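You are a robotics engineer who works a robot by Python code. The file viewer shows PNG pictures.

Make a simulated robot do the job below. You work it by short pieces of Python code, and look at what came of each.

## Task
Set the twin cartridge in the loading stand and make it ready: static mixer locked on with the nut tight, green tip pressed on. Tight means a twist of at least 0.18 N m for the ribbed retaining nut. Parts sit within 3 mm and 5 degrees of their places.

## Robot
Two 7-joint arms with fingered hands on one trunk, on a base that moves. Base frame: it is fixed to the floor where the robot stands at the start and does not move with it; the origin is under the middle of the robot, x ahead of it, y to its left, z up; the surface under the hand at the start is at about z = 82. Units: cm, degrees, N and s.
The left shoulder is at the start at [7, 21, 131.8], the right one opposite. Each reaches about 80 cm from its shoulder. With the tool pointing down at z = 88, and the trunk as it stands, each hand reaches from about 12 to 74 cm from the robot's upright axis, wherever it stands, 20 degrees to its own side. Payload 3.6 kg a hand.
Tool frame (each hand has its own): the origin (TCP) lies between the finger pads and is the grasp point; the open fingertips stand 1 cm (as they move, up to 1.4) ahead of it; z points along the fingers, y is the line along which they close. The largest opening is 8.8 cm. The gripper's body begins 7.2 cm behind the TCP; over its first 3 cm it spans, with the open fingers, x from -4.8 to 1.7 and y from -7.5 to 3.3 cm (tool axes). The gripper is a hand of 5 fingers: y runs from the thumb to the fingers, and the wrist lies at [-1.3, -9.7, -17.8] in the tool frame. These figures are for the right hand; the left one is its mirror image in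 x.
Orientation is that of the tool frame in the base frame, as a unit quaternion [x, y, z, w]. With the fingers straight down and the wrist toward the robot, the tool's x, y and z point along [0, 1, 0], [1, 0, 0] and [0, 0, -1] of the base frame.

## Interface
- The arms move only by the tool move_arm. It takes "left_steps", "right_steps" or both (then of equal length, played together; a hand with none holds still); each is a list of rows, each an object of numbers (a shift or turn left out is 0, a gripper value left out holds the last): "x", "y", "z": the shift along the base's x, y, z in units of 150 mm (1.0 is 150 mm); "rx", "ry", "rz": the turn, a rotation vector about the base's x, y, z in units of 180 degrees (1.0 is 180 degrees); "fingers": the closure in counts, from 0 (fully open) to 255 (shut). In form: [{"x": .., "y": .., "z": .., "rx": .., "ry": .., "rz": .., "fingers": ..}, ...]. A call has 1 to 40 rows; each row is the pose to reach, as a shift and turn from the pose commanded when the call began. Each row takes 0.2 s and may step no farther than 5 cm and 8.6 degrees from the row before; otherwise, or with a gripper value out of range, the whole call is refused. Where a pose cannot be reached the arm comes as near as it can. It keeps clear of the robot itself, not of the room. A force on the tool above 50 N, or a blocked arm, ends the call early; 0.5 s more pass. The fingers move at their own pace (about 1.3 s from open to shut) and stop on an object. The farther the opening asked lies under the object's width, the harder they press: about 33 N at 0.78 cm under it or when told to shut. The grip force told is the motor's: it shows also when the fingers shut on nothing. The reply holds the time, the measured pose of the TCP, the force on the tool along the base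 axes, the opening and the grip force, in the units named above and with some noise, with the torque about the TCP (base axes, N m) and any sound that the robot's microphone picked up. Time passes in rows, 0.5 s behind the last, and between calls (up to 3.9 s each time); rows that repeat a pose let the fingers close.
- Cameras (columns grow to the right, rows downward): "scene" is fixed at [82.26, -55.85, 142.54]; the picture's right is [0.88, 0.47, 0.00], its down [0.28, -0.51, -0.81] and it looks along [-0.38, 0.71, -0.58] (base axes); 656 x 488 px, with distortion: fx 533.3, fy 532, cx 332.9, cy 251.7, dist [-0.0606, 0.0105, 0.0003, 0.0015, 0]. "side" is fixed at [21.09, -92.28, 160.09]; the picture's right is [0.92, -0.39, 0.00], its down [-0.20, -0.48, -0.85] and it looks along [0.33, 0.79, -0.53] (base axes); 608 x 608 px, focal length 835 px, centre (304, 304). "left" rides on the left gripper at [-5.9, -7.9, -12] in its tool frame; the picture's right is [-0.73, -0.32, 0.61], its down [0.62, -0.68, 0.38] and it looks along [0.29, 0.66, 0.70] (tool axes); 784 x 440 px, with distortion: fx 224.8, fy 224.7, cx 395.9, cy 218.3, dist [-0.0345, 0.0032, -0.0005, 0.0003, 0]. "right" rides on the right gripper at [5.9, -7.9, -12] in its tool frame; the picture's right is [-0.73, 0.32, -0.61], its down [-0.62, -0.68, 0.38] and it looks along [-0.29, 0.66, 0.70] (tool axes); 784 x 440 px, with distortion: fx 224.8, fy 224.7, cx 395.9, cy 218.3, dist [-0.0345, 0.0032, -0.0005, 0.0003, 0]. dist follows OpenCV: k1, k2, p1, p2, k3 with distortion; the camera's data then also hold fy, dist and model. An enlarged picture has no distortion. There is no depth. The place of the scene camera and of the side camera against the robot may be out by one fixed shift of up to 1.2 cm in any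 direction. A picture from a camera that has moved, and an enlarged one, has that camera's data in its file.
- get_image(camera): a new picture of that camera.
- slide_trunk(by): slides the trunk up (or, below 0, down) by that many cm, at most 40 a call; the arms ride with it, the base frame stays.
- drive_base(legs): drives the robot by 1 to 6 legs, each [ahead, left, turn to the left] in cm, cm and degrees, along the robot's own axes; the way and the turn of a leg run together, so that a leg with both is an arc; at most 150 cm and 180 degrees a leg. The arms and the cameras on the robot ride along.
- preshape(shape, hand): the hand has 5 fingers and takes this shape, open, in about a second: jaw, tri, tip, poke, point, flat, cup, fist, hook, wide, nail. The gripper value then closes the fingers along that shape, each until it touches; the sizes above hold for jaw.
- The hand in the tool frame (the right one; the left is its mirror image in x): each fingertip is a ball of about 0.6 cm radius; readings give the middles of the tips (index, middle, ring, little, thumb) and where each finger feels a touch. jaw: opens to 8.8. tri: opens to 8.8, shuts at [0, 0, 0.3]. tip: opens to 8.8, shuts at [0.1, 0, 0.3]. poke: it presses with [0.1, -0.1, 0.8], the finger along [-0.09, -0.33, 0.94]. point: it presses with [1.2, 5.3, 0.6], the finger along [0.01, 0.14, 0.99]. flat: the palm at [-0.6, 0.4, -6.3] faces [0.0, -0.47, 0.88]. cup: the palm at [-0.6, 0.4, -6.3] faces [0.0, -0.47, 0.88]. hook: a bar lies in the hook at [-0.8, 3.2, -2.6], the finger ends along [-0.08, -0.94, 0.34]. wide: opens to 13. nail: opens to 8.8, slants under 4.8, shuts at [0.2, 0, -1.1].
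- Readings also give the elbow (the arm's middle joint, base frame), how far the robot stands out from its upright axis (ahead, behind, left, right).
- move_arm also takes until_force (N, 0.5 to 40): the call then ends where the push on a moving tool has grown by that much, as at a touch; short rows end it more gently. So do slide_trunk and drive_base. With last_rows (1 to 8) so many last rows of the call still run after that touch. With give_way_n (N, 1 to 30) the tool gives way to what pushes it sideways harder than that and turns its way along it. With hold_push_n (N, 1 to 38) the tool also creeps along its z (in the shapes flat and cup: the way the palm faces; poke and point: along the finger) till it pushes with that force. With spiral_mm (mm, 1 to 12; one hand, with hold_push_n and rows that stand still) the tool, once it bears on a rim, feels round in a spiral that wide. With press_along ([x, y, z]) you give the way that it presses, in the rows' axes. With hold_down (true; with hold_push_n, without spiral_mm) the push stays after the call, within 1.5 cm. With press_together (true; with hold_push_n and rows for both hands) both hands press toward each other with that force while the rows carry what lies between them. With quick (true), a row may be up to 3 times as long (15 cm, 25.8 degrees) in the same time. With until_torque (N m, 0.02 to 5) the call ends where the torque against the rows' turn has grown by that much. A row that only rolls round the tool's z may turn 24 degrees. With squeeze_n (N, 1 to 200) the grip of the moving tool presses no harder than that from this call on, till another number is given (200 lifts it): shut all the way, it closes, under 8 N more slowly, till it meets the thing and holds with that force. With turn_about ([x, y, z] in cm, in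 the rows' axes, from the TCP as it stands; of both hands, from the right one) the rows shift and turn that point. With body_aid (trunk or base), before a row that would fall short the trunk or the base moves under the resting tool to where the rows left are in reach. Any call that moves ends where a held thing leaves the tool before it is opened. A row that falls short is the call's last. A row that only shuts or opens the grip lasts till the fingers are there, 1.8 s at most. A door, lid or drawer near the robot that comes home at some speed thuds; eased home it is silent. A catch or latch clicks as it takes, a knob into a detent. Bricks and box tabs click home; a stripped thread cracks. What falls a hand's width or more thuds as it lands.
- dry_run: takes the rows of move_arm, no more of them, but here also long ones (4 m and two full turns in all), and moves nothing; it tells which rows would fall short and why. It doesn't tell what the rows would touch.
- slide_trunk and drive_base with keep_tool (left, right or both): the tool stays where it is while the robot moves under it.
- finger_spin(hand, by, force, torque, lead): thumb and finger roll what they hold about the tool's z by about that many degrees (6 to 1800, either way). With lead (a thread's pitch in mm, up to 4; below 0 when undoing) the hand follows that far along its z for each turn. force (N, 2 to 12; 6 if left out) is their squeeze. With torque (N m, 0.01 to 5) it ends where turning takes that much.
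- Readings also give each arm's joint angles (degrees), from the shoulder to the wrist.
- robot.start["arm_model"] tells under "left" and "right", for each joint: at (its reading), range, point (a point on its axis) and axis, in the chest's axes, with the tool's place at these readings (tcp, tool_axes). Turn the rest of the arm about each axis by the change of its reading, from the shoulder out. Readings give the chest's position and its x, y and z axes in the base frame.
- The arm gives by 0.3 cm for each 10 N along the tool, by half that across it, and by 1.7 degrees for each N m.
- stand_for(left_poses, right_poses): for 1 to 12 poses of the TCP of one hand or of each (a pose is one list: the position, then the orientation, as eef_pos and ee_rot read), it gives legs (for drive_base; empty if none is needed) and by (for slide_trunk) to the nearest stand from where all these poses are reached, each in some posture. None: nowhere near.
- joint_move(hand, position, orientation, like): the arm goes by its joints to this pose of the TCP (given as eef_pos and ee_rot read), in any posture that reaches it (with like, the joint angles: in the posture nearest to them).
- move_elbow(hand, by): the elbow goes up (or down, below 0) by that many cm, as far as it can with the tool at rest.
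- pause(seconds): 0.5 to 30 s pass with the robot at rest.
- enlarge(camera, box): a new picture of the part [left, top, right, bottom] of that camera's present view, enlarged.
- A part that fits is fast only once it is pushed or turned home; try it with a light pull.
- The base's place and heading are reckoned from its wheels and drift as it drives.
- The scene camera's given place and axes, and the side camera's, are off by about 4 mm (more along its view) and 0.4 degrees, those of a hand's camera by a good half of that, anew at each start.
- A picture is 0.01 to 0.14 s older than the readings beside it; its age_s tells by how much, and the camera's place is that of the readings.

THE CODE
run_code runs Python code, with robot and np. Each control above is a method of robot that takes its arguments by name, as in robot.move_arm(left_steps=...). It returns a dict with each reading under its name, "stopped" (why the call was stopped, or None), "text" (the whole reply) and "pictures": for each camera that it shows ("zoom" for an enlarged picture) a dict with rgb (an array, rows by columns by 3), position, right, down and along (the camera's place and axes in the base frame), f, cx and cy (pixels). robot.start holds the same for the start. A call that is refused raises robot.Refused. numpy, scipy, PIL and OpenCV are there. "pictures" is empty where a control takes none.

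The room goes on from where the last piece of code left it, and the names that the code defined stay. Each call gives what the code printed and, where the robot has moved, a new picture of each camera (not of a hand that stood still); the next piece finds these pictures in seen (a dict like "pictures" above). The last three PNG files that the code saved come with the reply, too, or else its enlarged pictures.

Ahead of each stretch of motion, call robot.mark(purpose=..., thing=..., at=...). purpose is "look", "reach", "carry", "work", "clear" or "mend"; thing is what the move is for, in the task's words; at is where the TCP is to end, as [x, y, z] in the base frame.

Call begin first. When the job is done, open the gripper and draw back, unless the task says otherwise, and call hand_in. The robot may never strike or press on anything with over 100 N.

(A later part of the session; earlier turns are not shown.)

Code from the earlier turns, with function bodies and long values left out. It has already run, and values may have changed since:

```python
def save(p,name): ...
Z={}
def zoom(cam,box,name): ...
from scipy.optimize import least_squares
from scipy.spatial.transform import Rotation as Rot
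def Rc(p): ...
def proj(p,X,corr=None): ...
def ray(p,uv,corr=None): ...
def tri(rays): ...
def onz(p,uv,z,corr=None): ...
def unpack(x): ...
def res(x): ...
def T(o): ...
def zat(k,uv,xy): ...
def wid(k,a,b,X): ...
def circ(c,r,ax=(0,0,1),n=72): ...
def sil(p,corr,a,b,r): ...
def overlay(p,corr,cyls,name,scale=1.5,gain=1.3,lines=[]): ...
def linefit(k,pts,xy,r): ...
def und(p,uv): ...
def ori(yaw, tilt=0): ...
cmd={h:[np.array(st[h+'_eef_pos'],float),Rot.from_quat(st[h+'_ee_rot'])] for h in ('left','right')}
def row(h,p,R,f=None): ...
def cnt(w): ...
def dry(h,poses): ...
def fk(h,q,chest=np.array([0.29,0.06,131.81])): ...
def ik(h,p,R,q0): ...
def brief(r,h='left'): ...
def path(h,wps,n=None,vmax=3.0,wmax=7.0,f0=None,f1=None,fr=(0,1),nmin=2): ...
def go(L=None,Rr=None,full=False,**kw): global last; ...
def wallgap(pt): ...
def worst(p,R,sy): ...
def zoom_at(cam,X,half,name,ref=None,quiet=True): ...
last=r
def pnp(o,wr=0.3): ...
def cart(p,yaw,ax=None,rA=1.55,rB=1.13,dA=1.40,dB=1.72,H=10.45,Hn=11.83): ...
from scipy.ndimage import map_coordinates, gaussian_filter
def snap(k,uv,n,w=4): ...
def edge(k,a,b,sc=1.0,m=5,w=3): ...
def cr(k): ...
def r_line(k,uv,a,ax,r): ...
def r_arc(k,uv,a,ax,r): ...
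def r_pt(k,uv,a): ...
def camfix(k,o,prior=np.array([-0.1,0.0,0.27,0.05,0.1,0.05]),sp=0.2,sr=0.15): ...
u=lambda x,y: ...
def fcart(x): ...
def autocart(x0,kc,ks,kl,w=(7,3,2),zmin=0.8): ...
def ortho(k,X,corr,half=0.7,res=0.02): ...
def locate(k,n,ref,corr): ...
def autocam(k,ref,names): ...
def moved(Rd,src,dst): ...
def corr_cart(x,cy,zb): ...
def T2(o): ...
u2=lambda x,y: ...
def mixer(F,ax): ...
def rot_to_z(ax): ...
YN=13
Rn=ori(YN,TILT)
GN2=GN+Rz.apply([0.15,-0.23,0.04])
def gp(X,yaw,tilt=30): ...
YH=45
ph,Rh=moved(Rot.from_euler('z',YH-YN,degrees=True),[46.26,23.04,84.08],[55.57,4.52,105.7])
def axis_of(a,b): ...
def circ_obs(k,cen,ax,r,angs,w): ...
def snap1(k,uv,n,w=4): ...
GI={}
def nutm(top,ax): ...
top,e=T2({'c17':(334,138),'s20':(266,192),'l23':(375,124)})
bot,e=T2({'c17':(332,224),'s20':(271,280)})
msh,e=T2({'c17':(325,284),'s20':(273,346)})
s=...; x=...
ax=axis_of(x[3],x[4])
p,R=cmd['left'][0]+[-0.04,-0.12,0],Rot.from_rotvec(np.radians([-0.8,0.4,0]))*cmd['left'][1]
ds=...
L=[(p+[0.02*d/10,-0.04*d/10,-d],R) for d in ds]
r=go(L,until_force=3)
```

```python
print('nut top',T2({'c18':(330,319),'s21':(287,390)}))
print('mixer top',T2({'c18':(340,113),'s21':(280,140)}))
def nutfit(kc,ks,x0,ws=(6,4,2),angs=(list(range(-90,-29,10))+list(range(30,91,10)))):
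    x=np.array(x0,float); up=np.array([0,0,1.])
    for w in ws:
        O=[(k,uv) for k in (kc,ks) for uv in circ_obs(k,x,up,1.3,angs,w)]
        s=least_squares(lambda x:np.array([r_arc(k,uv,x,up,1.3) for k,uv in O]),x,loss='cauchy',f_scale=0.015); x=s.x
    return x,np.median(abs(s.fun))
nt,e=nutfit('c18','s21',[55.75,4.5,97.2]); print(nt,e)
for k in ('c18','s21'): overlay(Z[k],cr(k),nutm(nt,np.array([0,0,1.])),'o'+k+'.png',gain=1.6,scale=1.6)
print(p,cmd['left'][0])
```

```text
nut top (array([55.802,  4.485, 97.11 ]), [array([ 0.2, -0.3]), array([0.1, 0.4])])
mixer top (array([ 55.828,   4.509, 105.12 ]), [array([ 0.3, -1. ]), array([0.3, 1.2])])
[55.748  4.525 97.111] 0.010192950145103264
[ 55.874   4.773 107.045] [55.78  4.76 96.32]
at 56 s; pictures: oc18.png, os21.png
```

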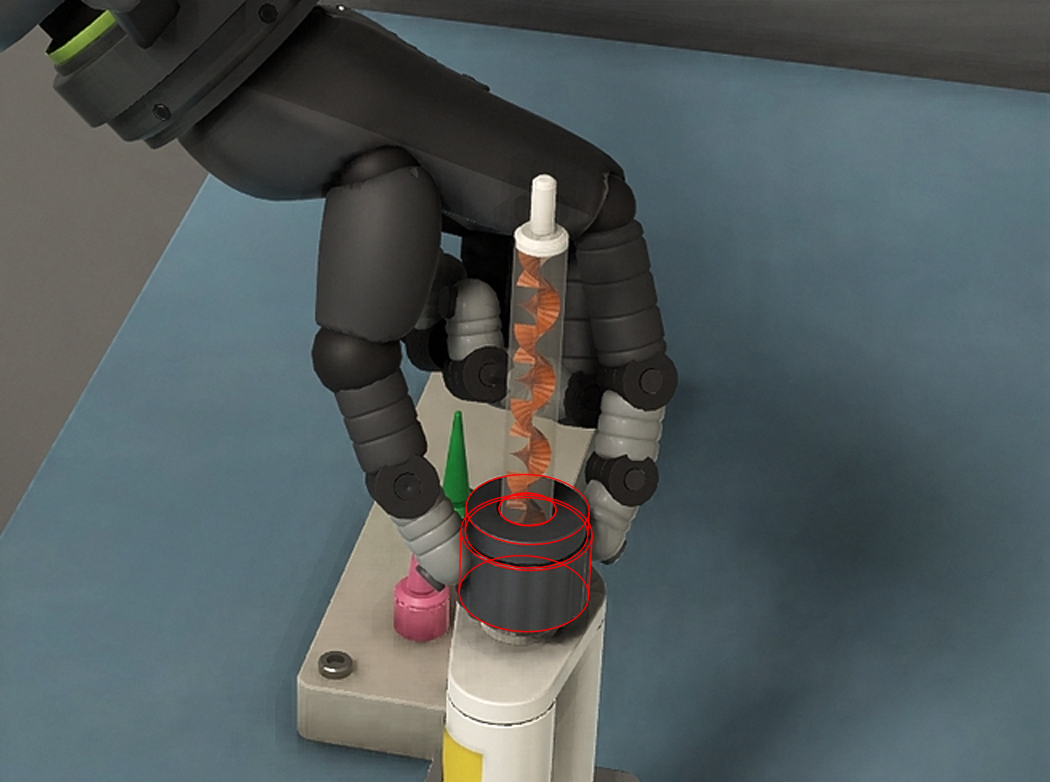

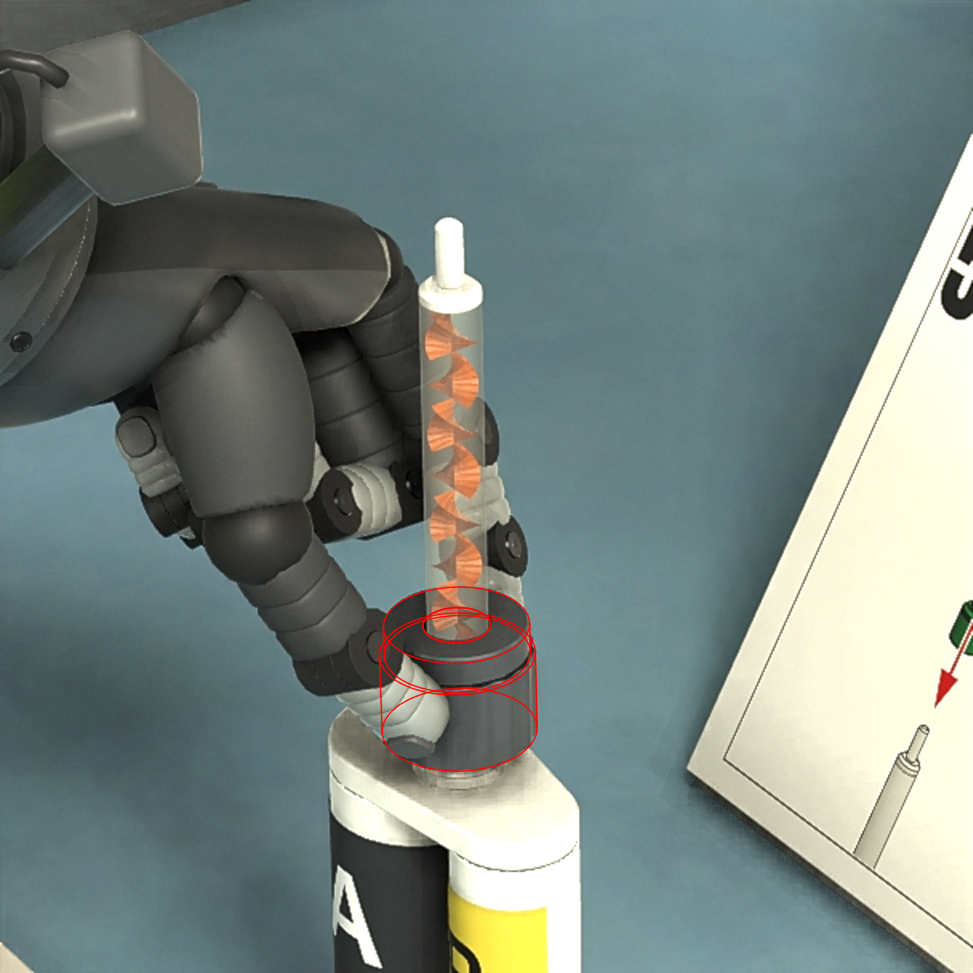

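```python
cmd['left']=[np.array([p[0]+0.02,p[1]-0.04,96.3]),R]
NL=np.array([-0.05,-0.1,0.3])   # nut's middle in the tool frame
def nutpose(yaw,z,axy):
    R=ori(yaw,30); return (np.array([axy[0],axy[1],z])-R.apply(NL),R)
def ease(N,a=0.15):
    t=np.arange(1,N+1)/N
    return np.where(t<a,t*t/(2*a*(1-a)),np.where(t>1-a,1-(1-t)**2/(2*a*(1-a)),(t-a/2)/(1-a)))
def axis_at(yaw): return np.array([55.85,4.47])+np.array([0.05,0.15])*np.clip((45-yaw)/90,0,1)
def stroke(y0,y1,z0,z1,step=8.2,f=None,a=0.15):
    N=int(np.ceil(abs(y1-y0)/step/(1-a))); return [(*nutpose(y0+(y1-y0)*s,z0+(z1-z0)*s,axis_at(y0+(y1-y0)*s)),f) for s in ease(N,a)]
def yaw_now(r):
    v=Rot.from_quat(r['left_ee_rot']).apply([0,1,0]); return np.degrees(np.arctan2(v[1],v[0]))
zn=(cmd['left'][0]+R.apply(NL))[2]; print(zn)
robot.mark(purpose='work',thing='ribbed retaining nut',at=list(nutpose(-62,zn,axis_at(-62))[0]))
L=stroke(45,-62,zn,zn,step=7.5)
r=go(L,hold_push_n=3,press_along=[0,0,-1],until_torque=0.15,full=True); print(yaw_now(r))
zoom_at('left',[55.6,4.5,97],70,'l25'); zoom_at('scene',[55.6,4.5,100],55,'c19');zoom_at('side',[55.6,4.5,100],60,'s22')
```

```text
96.06765608974841
time_s: 60.6
left_eef_pos: [56.14, 4.75, 96.09]
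left_ee_rot: [0.937, 0.237, -0.249, 0.065]
left_wrist_force: [-0.2, 0.3, 3.6]
left_torque: [0.01, 0.0, 0.01]
left_gripper_width: 2.13
left_finger_force: 12.0
left_shape: tip
left_fingertips: [[0.02, 1.53, 0.28], [0.78, -0.24, -4.89], [2.15, -0.39, -5.49], [3.17, -0.48, -5.87], [-0.1, -1.67, 0.19]]
left_touch: [[-0.06, 1.33, 0.29], -, -, -, [-0.07, -1.42, 0.19]]
left_joint angles: [65.7, 30.1, -82.1, 42.5, 127.9, -71.8, -55.2]
left_elbow: [32.58, 21.07, 121.03]
right_eef_pos: [37.79, -41.94, 101.86]
right_ee_rot: [0.708, 0.707, 0.001, 0.001]
right_wrist_force: [-0.1, 0.7, 0.1]
right_torque: [-0.02, 0.02, -0.02]
right_gripper_width: 8.77
right_finger_force: 0.0
right_shape: jaw
right_fingertips: [[0.49, 5.0, 0.15], [-1.01, 4.95, 0.35], [-2.27, 4.96, 0.01], [-3.62, 4.82, -1.63], [-0.08, -5.06, 0.05]]
right_joint angles: [88.5, 88.3, -119.4, 140.2, -152.9, 54.9, -105.3]
right_elbow: [10.67, -64.41, 130.33]
left joints allow a turn about the tool's z of: [0.0, -140.0]
trunk travel left (down, up): [-85.5, 8.5]
robot x, y, heading: [-0.2, -12.69, 0.4]
stands out: [64.4, 26.7, 40.3, 58.3]
chest position: [0.27, -12.8, 131.97]
chest axes: [[1.0, 0.0045, -0.0021], [-0.0045, 1.0, 0.0006], [0.0021, -0.0006, 1.0]]
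stops so far: 1
-61.55349569156946
at 61 s; pictures: scene, left, side, l25.png, c19.png, s22.png
```

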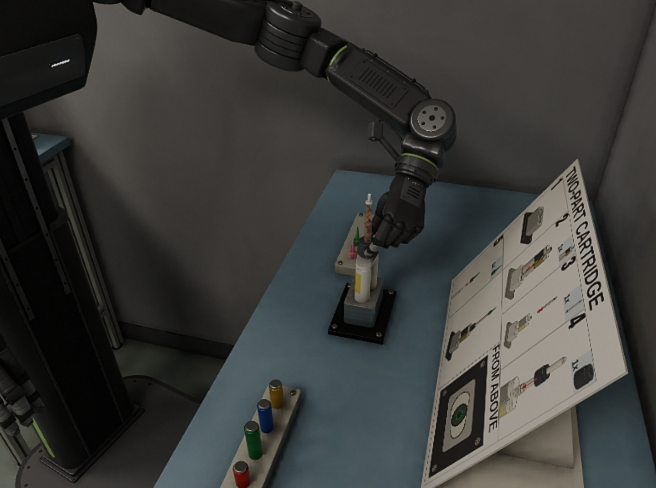

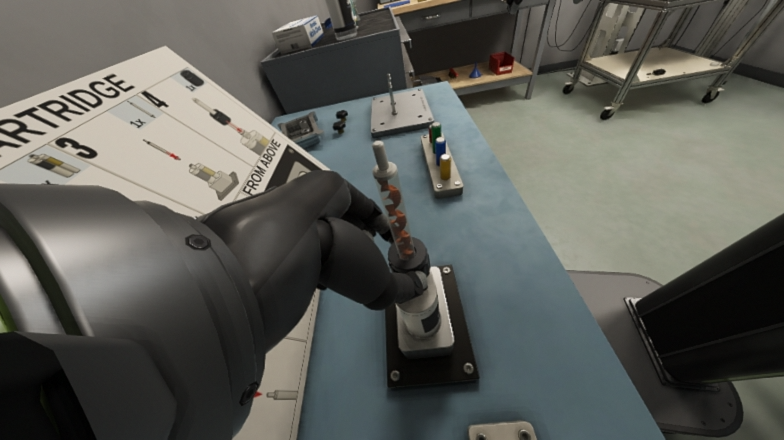

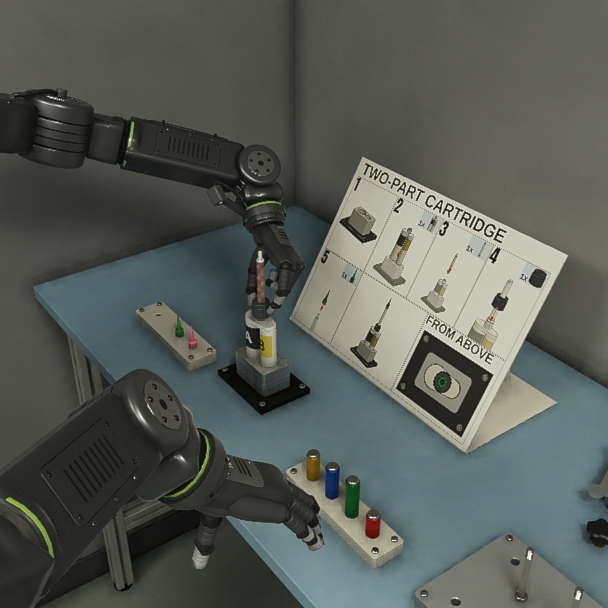

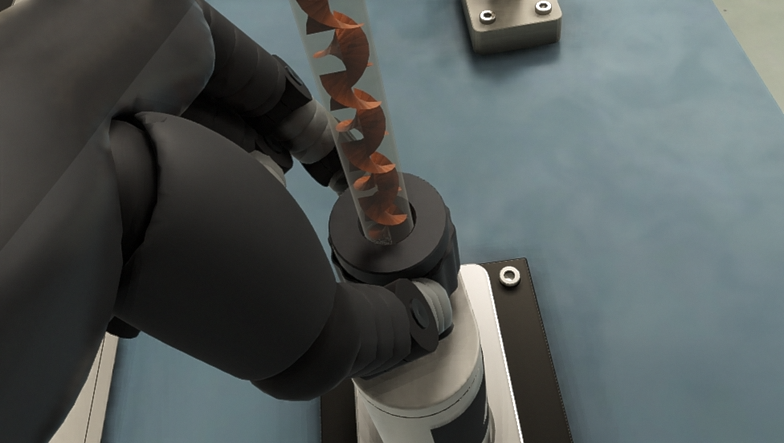

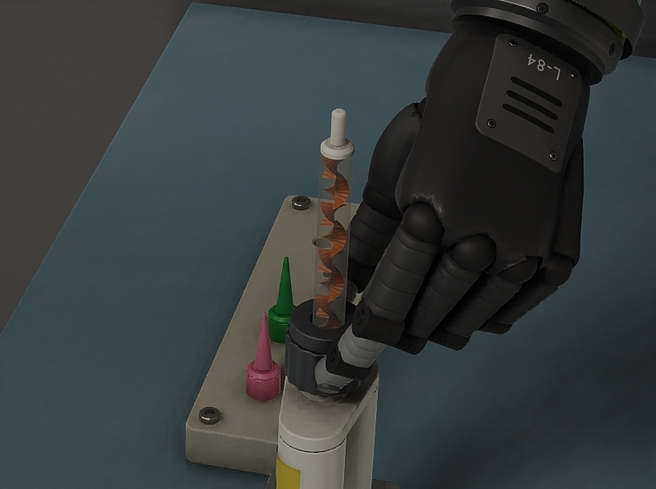

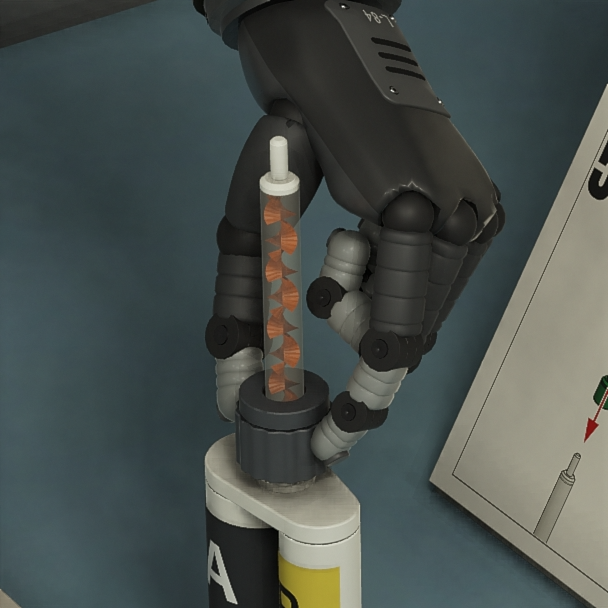

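```python
nt1,e=nutfit('c19','s22',nt,angs=list(range(30,121,10)),ws=(4,2)); print('nut top',nt1,e)
def fixcmd(r,yaw):
    p,R=nutpose(yaw,0,axis_at(yaw)); cmd['left']=[np.array([p[0],p[1],r['left_eef_pos'][2]]),R]
fixcmd(last,-62)
def cycle(yfrom,zn,yhi=57,ylo=-64,sq=14,tq=0.12,push=3,step=8.2):
    robot.mark(purpose='reach',thing='ribbed retaining nut',at=list(nutpose(yhi,zn,axis_at(yhi))[0]))
    z0=(cmd['left'][0]+cmd['left'][1].apply(NL))[2]
    L=[(cmd['left'][0],cmd['left'][1],cnt(4.0))]+stroke(yfrom,yhi,z0,zn,f=cnt(4.0),a=0.12)
    L+=[(L[-1][0],L[-1][1],255)]
    r=go(L,squeeze_n=sq); print('  regrip',r['left_fingertips'][0],r['left_fingertips'][4],r['left_elbow'],r['left_joint angles'])
    if r['stopped']: return r,None
    robot.mark(purpose='work',thing='ribbed retaining nut',at=list(nutpose(ylo,zn,axis_at(ylo))[0]))
    L=stroke(yhi,ylo,zn,zn,step=step,a=0.12)
    kw=dict(hold_push_n=push,press_along=[0,0,-1]) if push else {}
    r=go(L,until_torque=tq,**kw); y=yaw_now(r); print('  yaw',round(y,1),[l for l in r['text'].split('\n') if 'sound' in l or 'heard' in l or 'leant' in l or 'short' in l])
    fixcmd(r,y if r['stopped'] else ylo); return r,y
def measure(i,x0):
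    zoom_at('scene',[55.6,4.5,99],42,f'c{i}');zoom_at('side',[55.6,4.5,99],51,f's{i}')
    x,e=nutfit(f'c{i}',f's{i}',x0,angs=list(range(30,121,10)),ws=(5,3,2)); print('nut top',x,round(e,3)); return x
r,y=cycle(-62,96.0)
nt2=measure(30,nt1)
```

```text
nut top [55.73   4.55  97.079] 0.0057069403893802335
t 67.4 stop None | pos [55.79, 4.71, 96.14] F [0.1, 0.3, 0.0] T [-0.02, -0.01, -0.02] w 2.01 gf 14.7
  regrip [-0.07, 1.44, 0.33] [0.03, -1.79, 0.21] [27.14, 26.63, 118.23] [55.2, 41.7, -84.9, 104.8, 12.9, -81.3, 140.3]
t 71.5 stop None | pos [55.74, 4.57, 95.71] F [-6.9, -6.3, 3.0] T [-0.01, 0.0, 0.06] w 1.93 gf 14.2
  yaw -64.0 []
nut top [55.718  4.698 96.923] 0.012
at 71 s; pictures: scene, left, side, c30.png, s30.png
```

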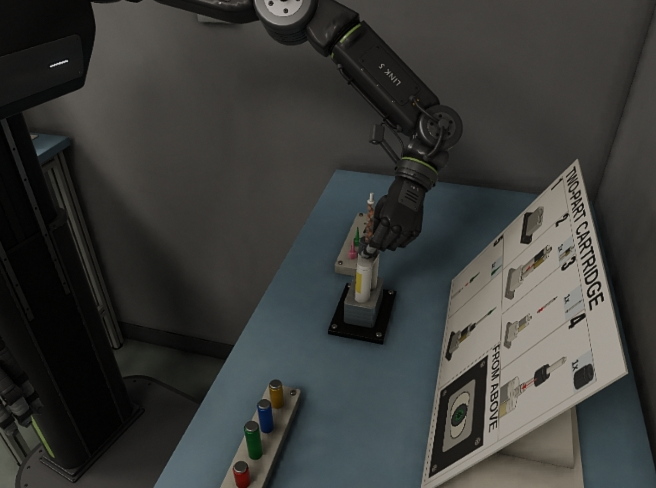

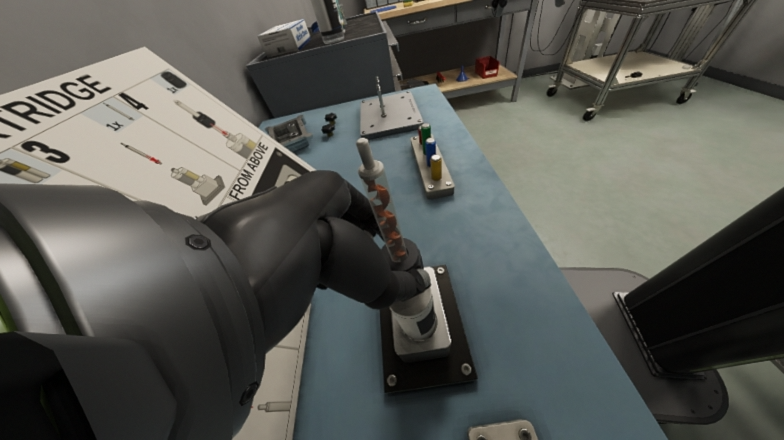

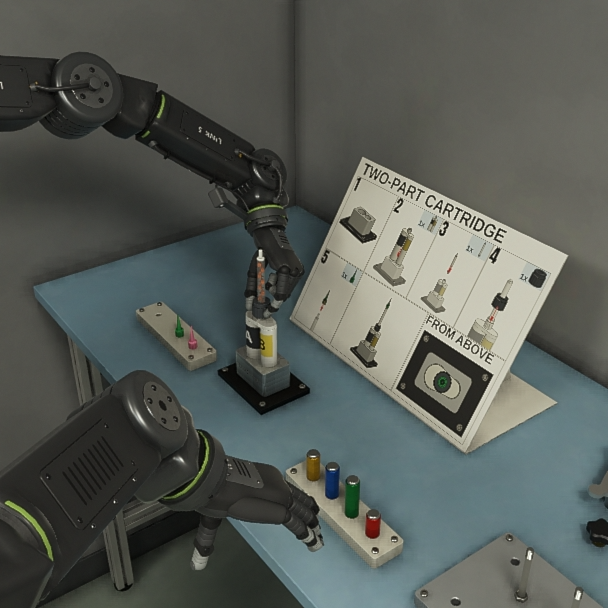

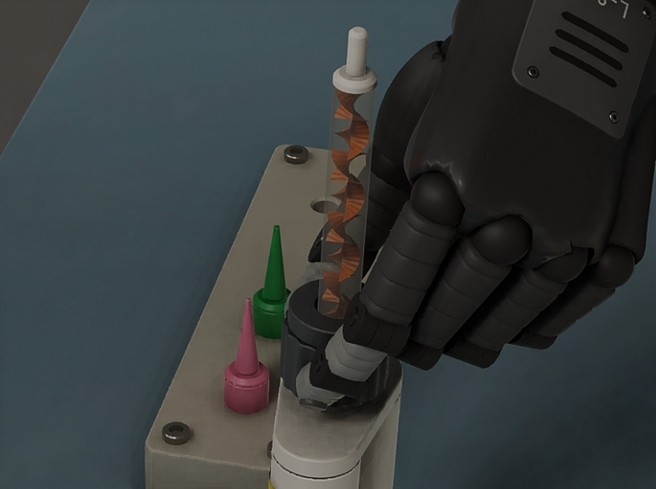

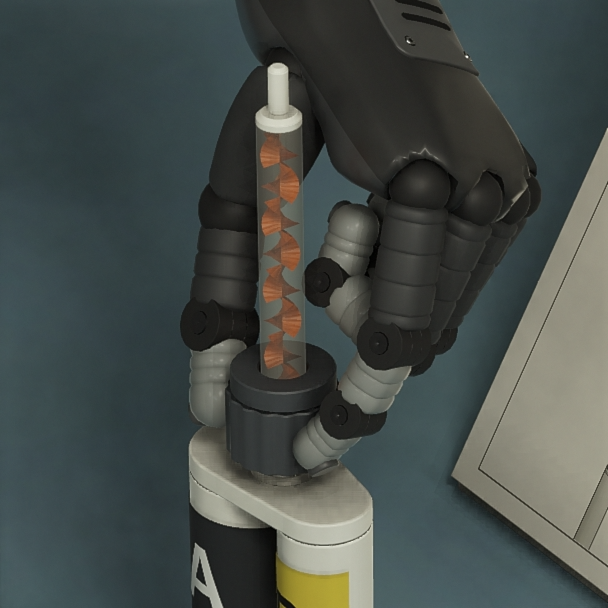

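```python
print(last['left_fingertips'],last.get('left_touch'),last['left_elbow'],last['left_joint angles'],last['chest position'])
YHI=50
robot.mark(purpose='reach',thing='ribbed retaining nut',at=list(nutpose(YHI,95.9,axis_at(YHI))[0]))
z0=(cmd['left'][0]+cmd['left'][1].apply(NL))[2]
L=[(cmd['left'][0],cmd['left'][1],cnt(4.4))]+stroke(-64,YHI,z0,97.3,f=cnt(4.4),a=0.12)
r=go(L); print(r['left_elbow'],r['left_joint angles'],yaw_now(r), 'plan',cmd['left'][0])
r=robot.preshape(shape='tri',hand='left'); last=r; print(r['left_fingertips'],r['left_eef_pos'])
zoom_at('left',[55.6,4.5,97],90,'l31')
nt3=measure(31,[55.68,4.5,96.95])
```

```text
[[-0.01, 1.41, 0.33], [0.63, -0.22, -4.86], [2.07, -0.3, -5.54], [3.07, -0.49, -5.96], [-0.31, -1.71, 0.17]] [[0.06, 1.13, 0.27], None, None, None, [-0.23, -1.45, 0.13]] [35.98, 17.04, 126.01] [83.3, 19.6, -146.9, 36.9, 11.6, 69.0, 102.6] [0.11, -13.16, 131.85]
t 76.8 stop None | pos [55.79, 4.76, 97.4] F [0.7, 0.0, -0.5] T [-0.02, 0.02, 0.01] w 4.47 gf 0.0
[30.44, 27.12, 125.98] [79.8, 42.5, -114.6, 107.6, 21.2, -69.6, 152.7] 49.989320913998846 plan [55.766  4.671 97.535]
[[-0.72, 5.03, 0.14], [0.72, 4.47, 0.29], [2.14, -0.51, -4.7], [2.99, -0.64, -5.19], [-0.06, -4.89, 0.05]] [55.81, 4.75, 97.36]
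nut top [55.609  4.546 96.99 ] 0.005
at 81 s; pictures: scene, left, side, l31.png, c31.png, s31.png
```

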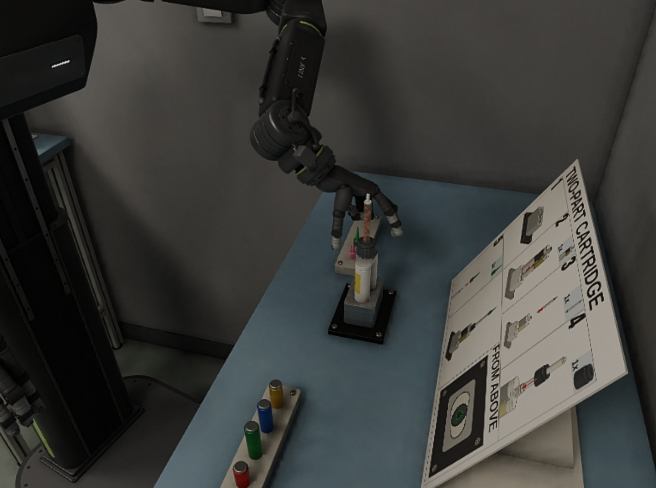

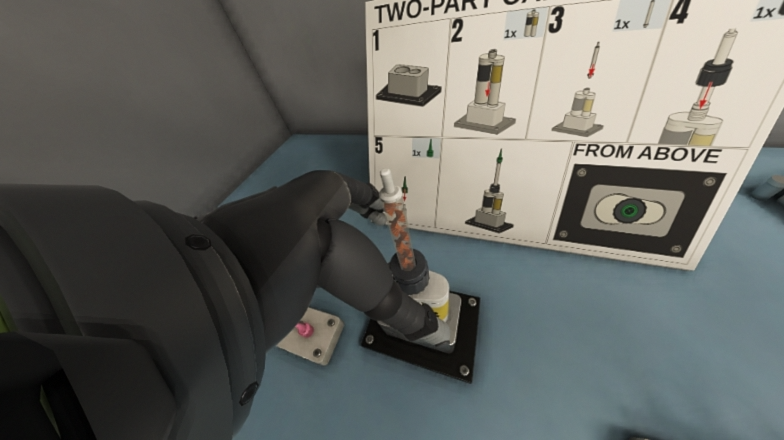

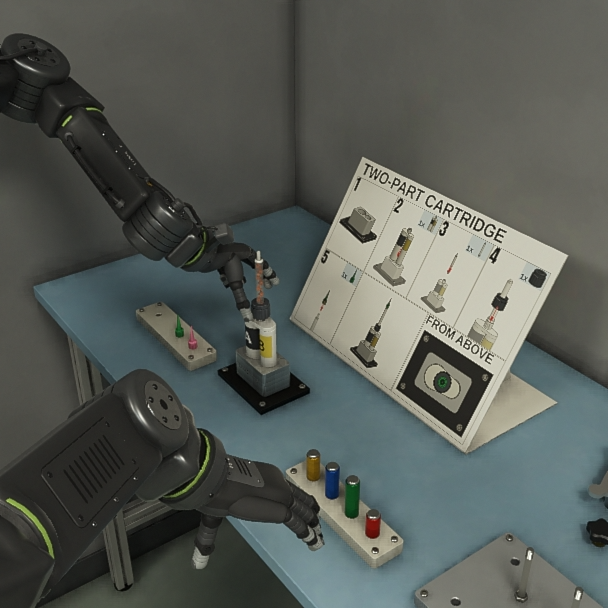

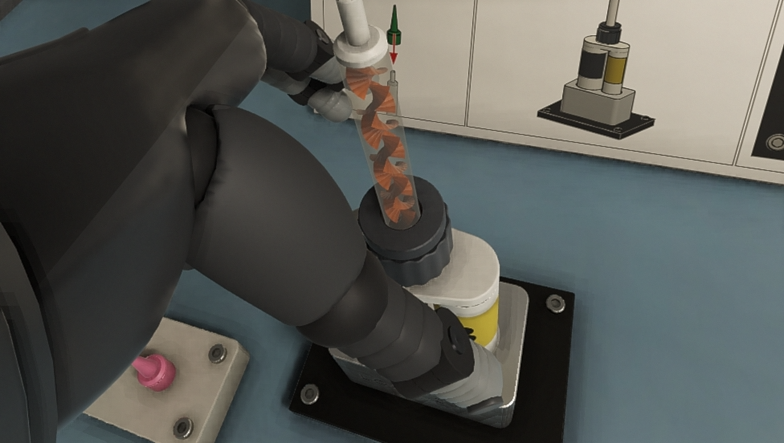

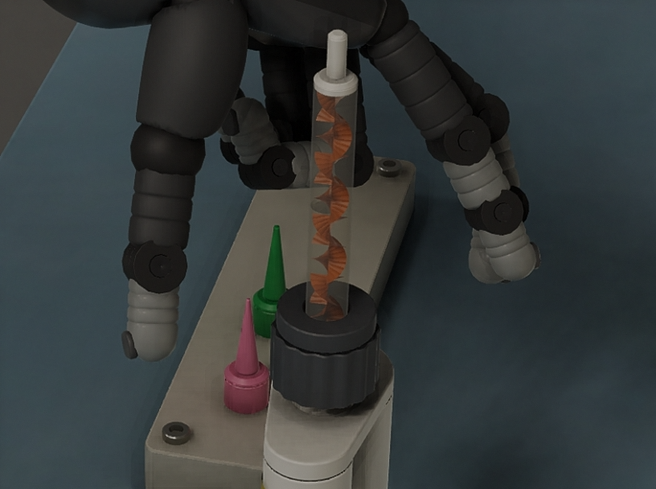

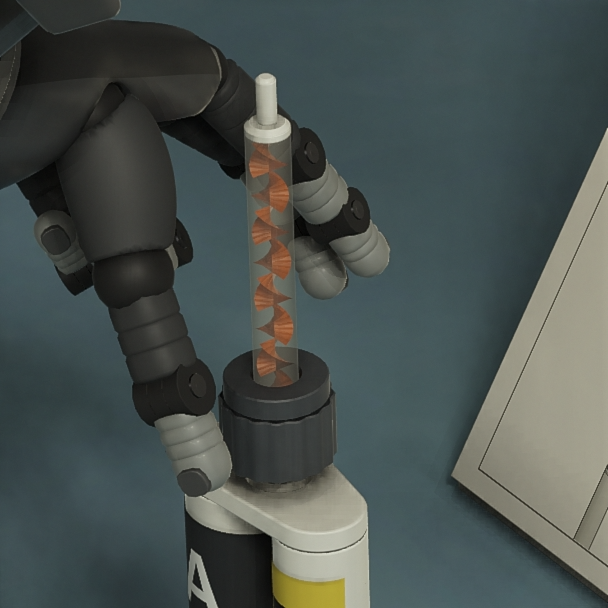

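```python
CH=np.array([0.27,-12.8,131.9])
def ik_el(p,R,ez,q0):
    def f(q):
        a,b,pts=fk('left',q,CH); return np.r_[a-p,np.degrees((b*R.inv()).as_rotvec())*0.5,(pts[3][2]-ez)*0.3]
    s=least_squares(f,q0); return s.x,np.linalg.norm(s.fun)
for ez in (110,114,118,122,126):
    qq=np.array([51.8,46.5,-80.4,106.2,13.2,-68.9,129.0]); out=[]
    for y in (50,40,25,10,-5,-20,-35,-50):
        qq,e=ik_el(*nutpose(y,95.8,axis_at(y)),ez,qq); out.append(f"{y}:[{qq[4]:.0f},{qq[5]:.0f},{qq[6]:.0f}]"+('!' if e>0.1 else ''))
    print(ez,' '.join(out))
```

```text
110 50:[2,-77,112] 40:[7,-68,101] 25:[19,-56,81] 10:[37,-50,54] -5:[57,-51,25] -20:[70,-60,-0] -35:[73,-74,-21] -50:[47,-98,-45]!
114 50:[8,-76,124] 40:[10,-66,113] 25:[20,-53,94] 10:[38,-43,66] -5:[62,-41,33] -20:[82,-48,4] -35:[91,-61,-19] -50:[88,-78,-37]
118 50:[12,-74,134] 40:[13,-64,125] 25:[20,-49,106] 10:[36,-37,79] -5:[65,-32,41] -20:[93,-38,4] -35:[108,-50,-21] -50:[112,-66,-39]
122 50:[17,-72,144] 40:[15,-62,135] 25:[18,-46,119] 10:[32,-31,94] -5:[67,-23,49] -20:[106,-28,1] -35:[126,-41,-27] -50:[135,-57,-46]
126 50:[20,-68,155] 40:[17,-59,146] 25:[16,-43,132] 10:[25,-26,112] -5:[64,-14,62] -20:[128,-19,-10] -35:[150,-34,-40] -50:[162,-51,-57]
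at 81 s; pictures: none, as the robot has not moved
```

```python
robot.mark(purpose='mend',thing='arm posture for turning the retaining nut',at=list(cmd['left'][0]))
r=robot.move_elbow(hand='left',by=-11); last=r; brief(r); print(r['left_elbow'],r['left_joint angles'])
NL=np.array([0.0,0.0,0.3])
def axis_at(yaw): return np.array([55.82,4.52])+np.array([0.06,0.10])*np.clip((45-yaw)/90,0,1)
YHI,YLO=44,-58
zn=96.03
robot.mark(purpose='reach',thing='ribbed retaining nut',at=list(nutpose(YHI,zn,axis_at(YHI))[0]))
L=path('left',[nutpose(YHI,zn,axis_at(YHI))],n=5,f0=0,f1=cnt(3.8)); L+=[(L[-1][0],L[-1][1],255)]
r=go(L,squeeze_n=14); print(r['left_fingertips'],r.get('left_touch'),r['left_elbow'],r['left_joint angles'])
robot.mark(purpose='work',thing='ribbed retaining nut',at=list(nutpose(YLO,zn,axis_at(YLO))[0]))
r=go(stroke(YHI,YLO,zn,zn-0.1,step=8.0,a=0.12),until_torque=0.12); print(yaw_now(r),r['left_fingertips'],r.get('left_touch'),r['left_elbow'],r['left_joint angles'])
zoom_at('left',[55.6,4.5,97],70,'l32')
nt4=measure(32,[55.68,4.5,96.93])
```

```text
t 82.7 stop None | pos [55.82, 4.79, 97.35] F [0.8, 0.4, 0.2] T [0.02, 0.01, 0.02] w 8.04 gf 0.1
[24.7, 27.41, 116.11] [46.7, 43.9, -72.6, 107.2, 11.0, -76.6, 127.4]
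t 86.1 stop None | pos [55.66, 4.62, 96.24] F [0.5, -0.5, -0.4] T [-0.03, -0.06, 0.01] w 2.12 gf 10.0
[[-0.66, 1.52, 0.19], [0.76, 1.65, 0.37], [1.98, -0.65, -5.11], [2.94, -0.73, -5.6], [-0.12, -1.77, 0.21]] [[-0.63, 1.15, 0.23], [0.69, 1.22, 0.44], None, None, [-0.03, -1.41, 0.17]] [24.44, 28.41, 116.44] [46.1, 45.4, -73.5, 106.3, 11.1, -69.8, 124.0]
t 89.7 stop None | pos [56.14, 4.63, 96.12] F [-0.6, -1.4, 1.3] T [-0.03, -0.03, 0.04] w 2.05 gf 14.3
-57.657966323118494 [[-0.66, 1.52, 0.19], [0.67, 1.61, 0.24], [2.04, -0.38, -5.5], [3.12, -0.38, -5.9], [-0.12, -1.77, 0.21]] [[-0.58, 1.21, 0.16], [0.57, 1.17, 0.52], None, None, [-0.08, -1.43, 0.22]] [31.68, 22.67, 120.49] [64.6, 32.7, -81.0, 47.2, 126.9, -68.0, -50.9]
nut top [55.769  4.702 96.91 ] 0.006
at 90 s; pictures: scene, left, side, l32.png, c32.png, s32.png
```

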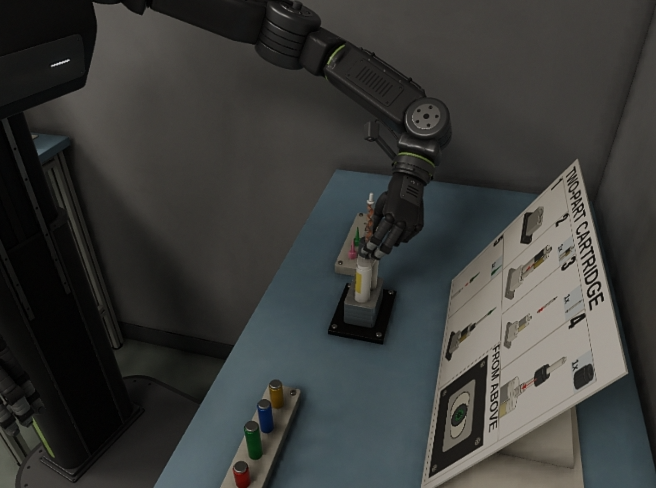

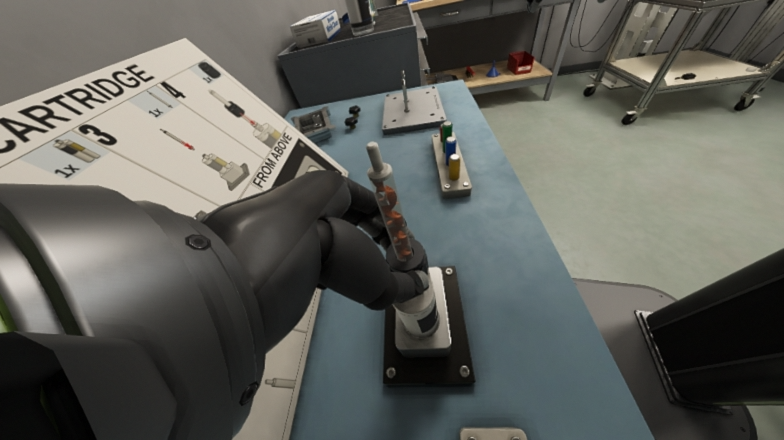

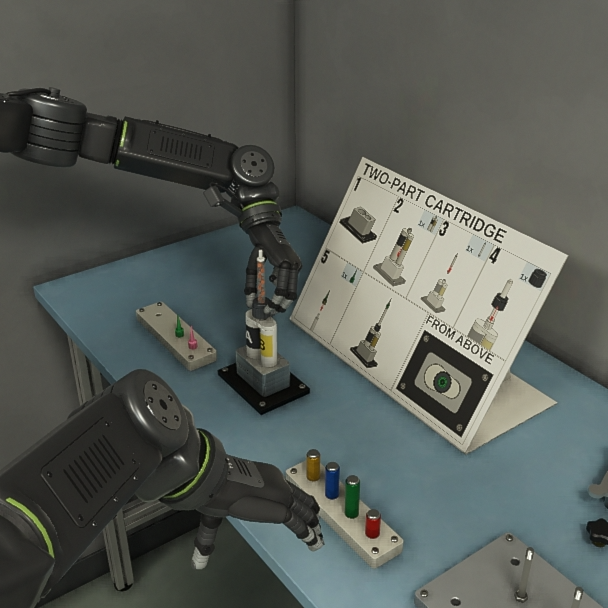

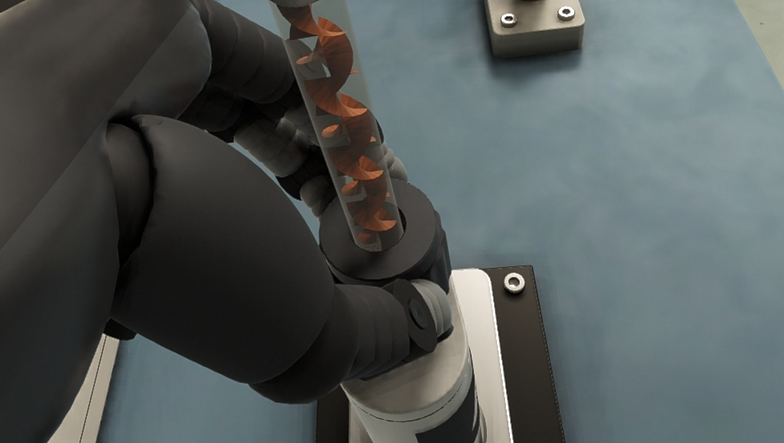

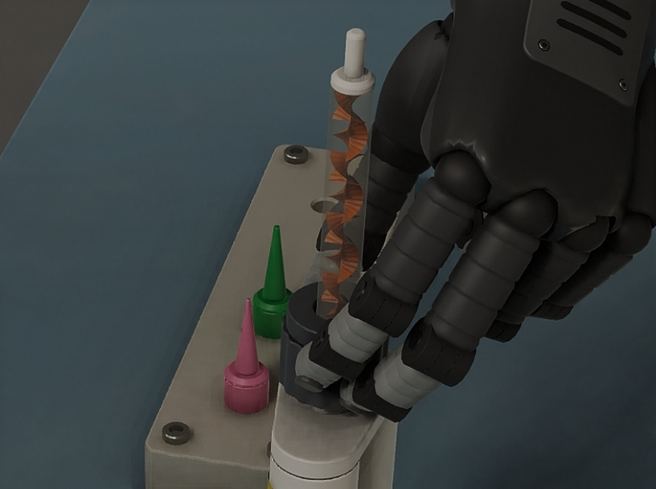

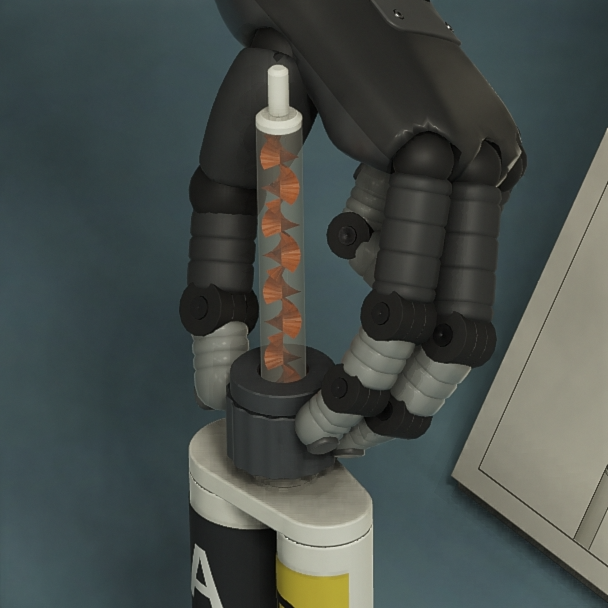

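```python
def axis_at(yaw): return np.array([55.82,4.52])+np.array([-0.02,0.0])*np.clip((45-yaw)/90,0,1)
def cycle(yfrom,zn,yhi=44,ylo=-58,sq=16,tq=0.12,step=8.0):
    robot.mark(purpose='reach',thing='ribbed retaining nut',at=list(nutpose(yhi,zn,axis_at(yhi))[0]))
    z0=(cmd['left'][0]+cmd['left'][1].apply(NL))[2]
    L=[(cmd['left'][0],cmd['left'][1],cnt(3.9))]+stroke(yfrom,yhi,z0,zn,f=cnt(3.9),a=0.1,step=8.4)
    L+=[(L[-1][0],L[-1][1],255)]
    r=go(L,squeeze_n=sq); print('  regrip',r.get('left_touch'),r['left_elbow'],r['left_joint angles'])
    if r['stopped']: return r,None
    robot.mark(purpose='work',thing='ribbed retaining nut',at=list(nutpose(ylo,zn,axis_at(ylo))[0]))
    r=go(stroke(yhi,ylo,zn,zn-0.07,step=step,a=0.12),until_torque=tq); y=yaw_now(r)
    print('  yaw',round(y,1),r['left_elbow'],r['left_joint angles'],[l for l in r['text'].split('\n') if 'sound' in l or 'heard' in l or 'leant' in l or 'short' in l])
    if r['stopped']: 
        fixcmd(r,y)
    return r,y
ntop=nt4; i=33
for k in range(2):
    r,y=cycle(-58,max(ntop[2]-1.0,95.72))
    ntop=measure(i,[55.7,4.55,ntop[2]-0.06]); i+=1
    if r['stopped'] or r['left_elbow'][2]>123.5: break
```

```text
t 95.4 stop None | pos [55.71, 4.67, 96.07] F [0.2, 0.8, 0.2] T [0.01, -0.05, 0.02] w 2.04 gf 15.0
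  regrip [[-0.7, 1.2, 0.21], [0.6, 1.28, 0.39], None, None, [-0.13, -1.36, 0.3]] [24.78, 28.36, 117.19] [49.2, 46.1, -77.8, 106.1, 11.6, -68.8, 126.8]
t 99.4 stop None | pos [55.97, 4.66, 95.91] F [1.2, -0.7, 0.4] T [-0.03, 0.01, 0.03] w 1.97 gf 16.3
  yaw -58.0 [31.87, 22.67, 121.1] [65.9, 33.1, -84.4, 47.9, 129.7, -67.2, -51.5] []
nut top [55.592  4.646 96.884] 0.004
t 105.2 stop None | pos [55.56, 4.69, 96.05] F [0.6, 0.7, 0.1] T [0.01, -0.01, 0.02] w 2.27 gf 11.3
  regrip [[-0.65, 1.32, 0.24], [0.63, 1.3, 0.4], None, None, [0.05, -1.31, 0.2]] [25.22, 28.77, 117.84] [51.5, 46.5, -80.8, 106.3, 12.2, -68.5, 128.4]
t 108.9 stop None | pos [55.88, 4.73, 95.92] F [0.9, 0.0, -0.2] T [0.04, 0.0, 0.03] w 2.11 gf 11.5
  yaw -57.7 [31.8, 22.8, 120.54] [65.6, 33.5, -83.3, 48.6, 128.7, -67.2, -50.6] []
nut top [55.59   4.585 96.837] 0.005
at 109 s; pictures: scene, side, s33.png, c34.png, s34.png
```

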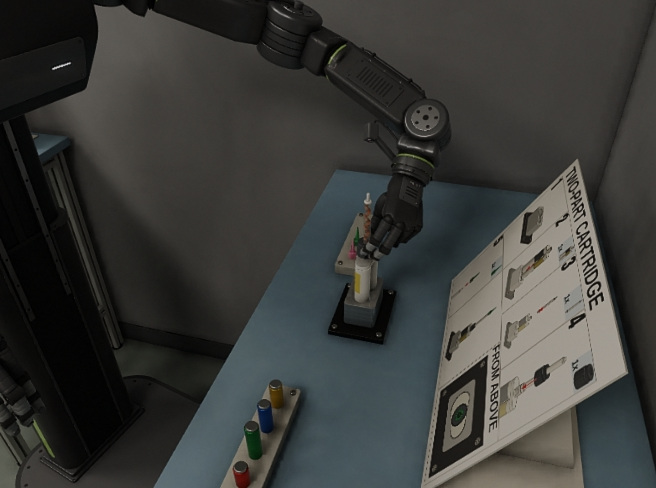

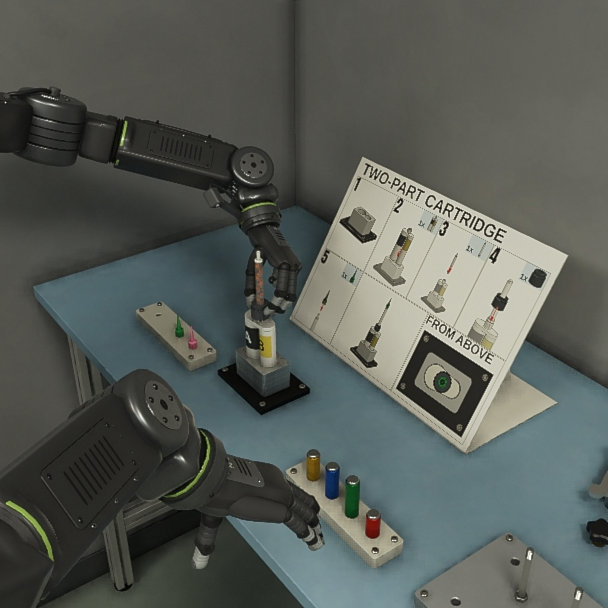

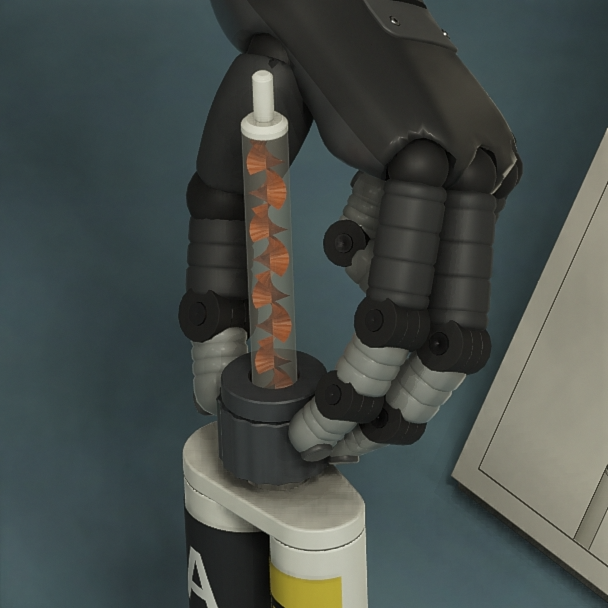

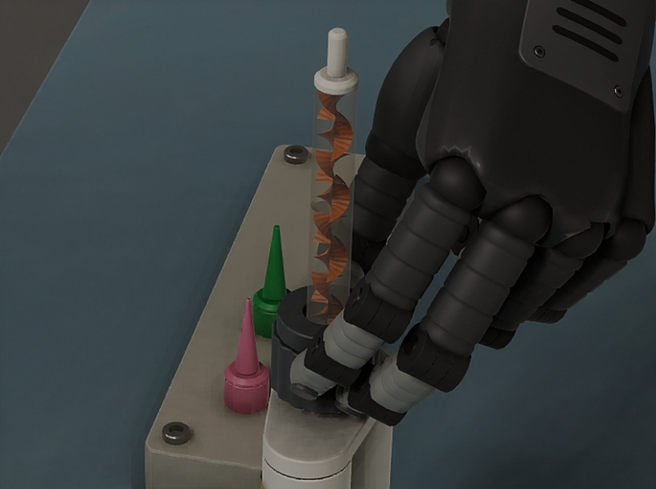

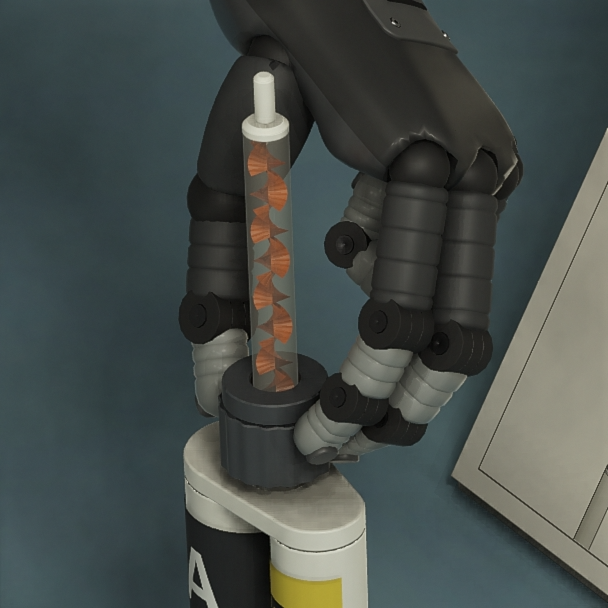

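```python
def axis_at(yaw): return np.array([55.88,4.50])+np.array([-0.02,-0.02])*np.clip((45-yaw)/90,0,1)
for k in range(3):
    r,y=cycle(-58,max(ntop[2]-1.05,95.66))
    ntop=measure(i,[55.68,4.55,ntop[2]-0.05]); i+=1
    if r['stopped'] or r['left_elbow'][2]>123.5 or r['left_torque'][2]>0.09: break
print(r['text'])
```

```text
t 114.7 stop None | pos [55.83, 4.74, 95.98] F [0.1, -0.9, 0.3] T [0.02, -0.01, -0.02] w 2.03 gf 12.4
  regrip [[-0.62, 1.23, 0.15], [0.73, 1.24, 0.45], None, None, [-0.03, -1.42, 0.22]] [25.46, 28.47, 117.42] [50.6, 46.2, -79.4, 106.0, 12.1, -68.7, 127.6]
t 118.4 stop None | pos [55.97, 4.74, 95.88] F [-2.9, -1.8, 2.4] T [-0.03, 0.04, 0.03] w 1.92 gf 16.4
  yaw -57.6 [31.9, 22.59, 120.79] [64.8, 32.7, -82.5, 47.0, 128.4, -67.2, -51.8] []
nut top [55.733  4.762 96.7  ] 0.01
t 125.0 stop None | pos [55.76, 4.91, 95.66] F [0.2, -0.8, 0.7] T [0.0, -0.05, -0.01] w 1.81 gf 11.5
  regrip [[-0.59, 1.19, 0.27], [0.66, 1.16, 0.41], None, None, [0.06, -1.4, 0.14]] [24.81, 28.44, 116.65] [47.5, 45.8, -76.2, 105.6, 10.9, -68.5, 125.9]
t 128.6 stop None | pos [55.96, 4.74, 95.67] F [0.8, 0.3, 0.1] T [0.02, -0.04, 0.06] w 1.93 gf 11.6
  yaw -57.7 [31.87, 22.49, 120.6] [65.3, 32.7, -83.7, 47.1, 129.3, -67.2, -51.7] []
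nut top [55.504  4.578 96.731] 0.005
t 134.4 stop None | pos [55.82, 4.57, 95.86] F [-0.4, -0.4, 1.0] T [0.06, -0.01, 0.0] w 2.09 gf 16.1
  regrip [[-0.55, 1.22, 0.23], [0.67, 1.29, 0.39], None, None, [-0.06, -1.34, 0.29]] [25.19, 28.09, 117.32] [49.5, 45.8, -78.5, 105.3, 11.7, -68.3, 127.0]
t 138.4 stop None | pos [56.05, 4.56, 95.85] F [-0.4, -0.6, 1.6] T [0.04, -0.02, 0.03] w 1.97 gf 15.2
  yaw -57.9 [31.9, 22.24, 120.61] [64.2, 31.8, -81.9, 45.7, 127.8, -67.8, -52.1] []
nut top [55.799  4.586 96.699] 0.004
time_s: 138.4
left_eef_pos: [56.05, 4.56, 95.85]
left_ee_rot: [0.928, 0.267, -0.249, 0.072]
left_wrist_force: [-0.4, -0.6, 1.6]
left_torque: [0.04, -0.02, 0.03]
left_gripper_width: 1.97
left_finger_force: 15.2
left_shape: tri
left_fingertips: [[-0.69, 1.52, 0.34], [0.7, 1.58, 0.35], [2.09, -0.45, -5.42], [3.05, -0.43, -5.92], [0.08, -1.87, 0.18]]
left_touch: [[-0.58, 1.24, 0.19], [0.57, 1.27, 0.43], -, -, [-0.04, -1.44, 0.34]]
left_joint angles: [64.2, 31.8, -81.9, 45.7, 127.8, -67.8, -52.1]
left_elbow: [31.9, 22.24, 120.61]
right_eef_pos: [37.77, -41.99, 101.83]
right_ee_rot: [0.708, 0.707, 0.001, 0.001]
right_wrist_force: [0.8, -0.5, -0.3]
right_torque: [-0.03, 0.01, -0.01]
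right_gripper_width: 8.77
right_finger_force: 0.1
right_shape: jaw
right_fingertips: [[0.49, 5.0, 0.15], [-1.01, 4.95, 0.35], [-2.27, 4.96, 0.01], [-3.62, 4.82, -1.63], [-0.08, -5.06, 0.05]]
right_joint angles: [88.4, 87.8, -120.5, 139.8, -154.2, 54.4, -104.4]
right_elbow: [11.01, -64.21, 130.8]
left joints allow a turn about the tool's z of: [10.0, -140.0]
trunk travel left (down, up): [-85.6, 8.4]
robot x, y, heading: [-0.2, -12.69, 0.4]
stands out: [64.0, 26.7, 40.9, 58.3]
chest position: [0.38, -12.85, 132.44]
chest axes: [[1.0, 0.0045, -0.0022], [-0.0045, 1.0, 0.0006], [0.0022, -0.0006, 1.0]]
stops so far: 1
at 138 s; pictures: scene, side, s36.png, c37.png, s37.png
```

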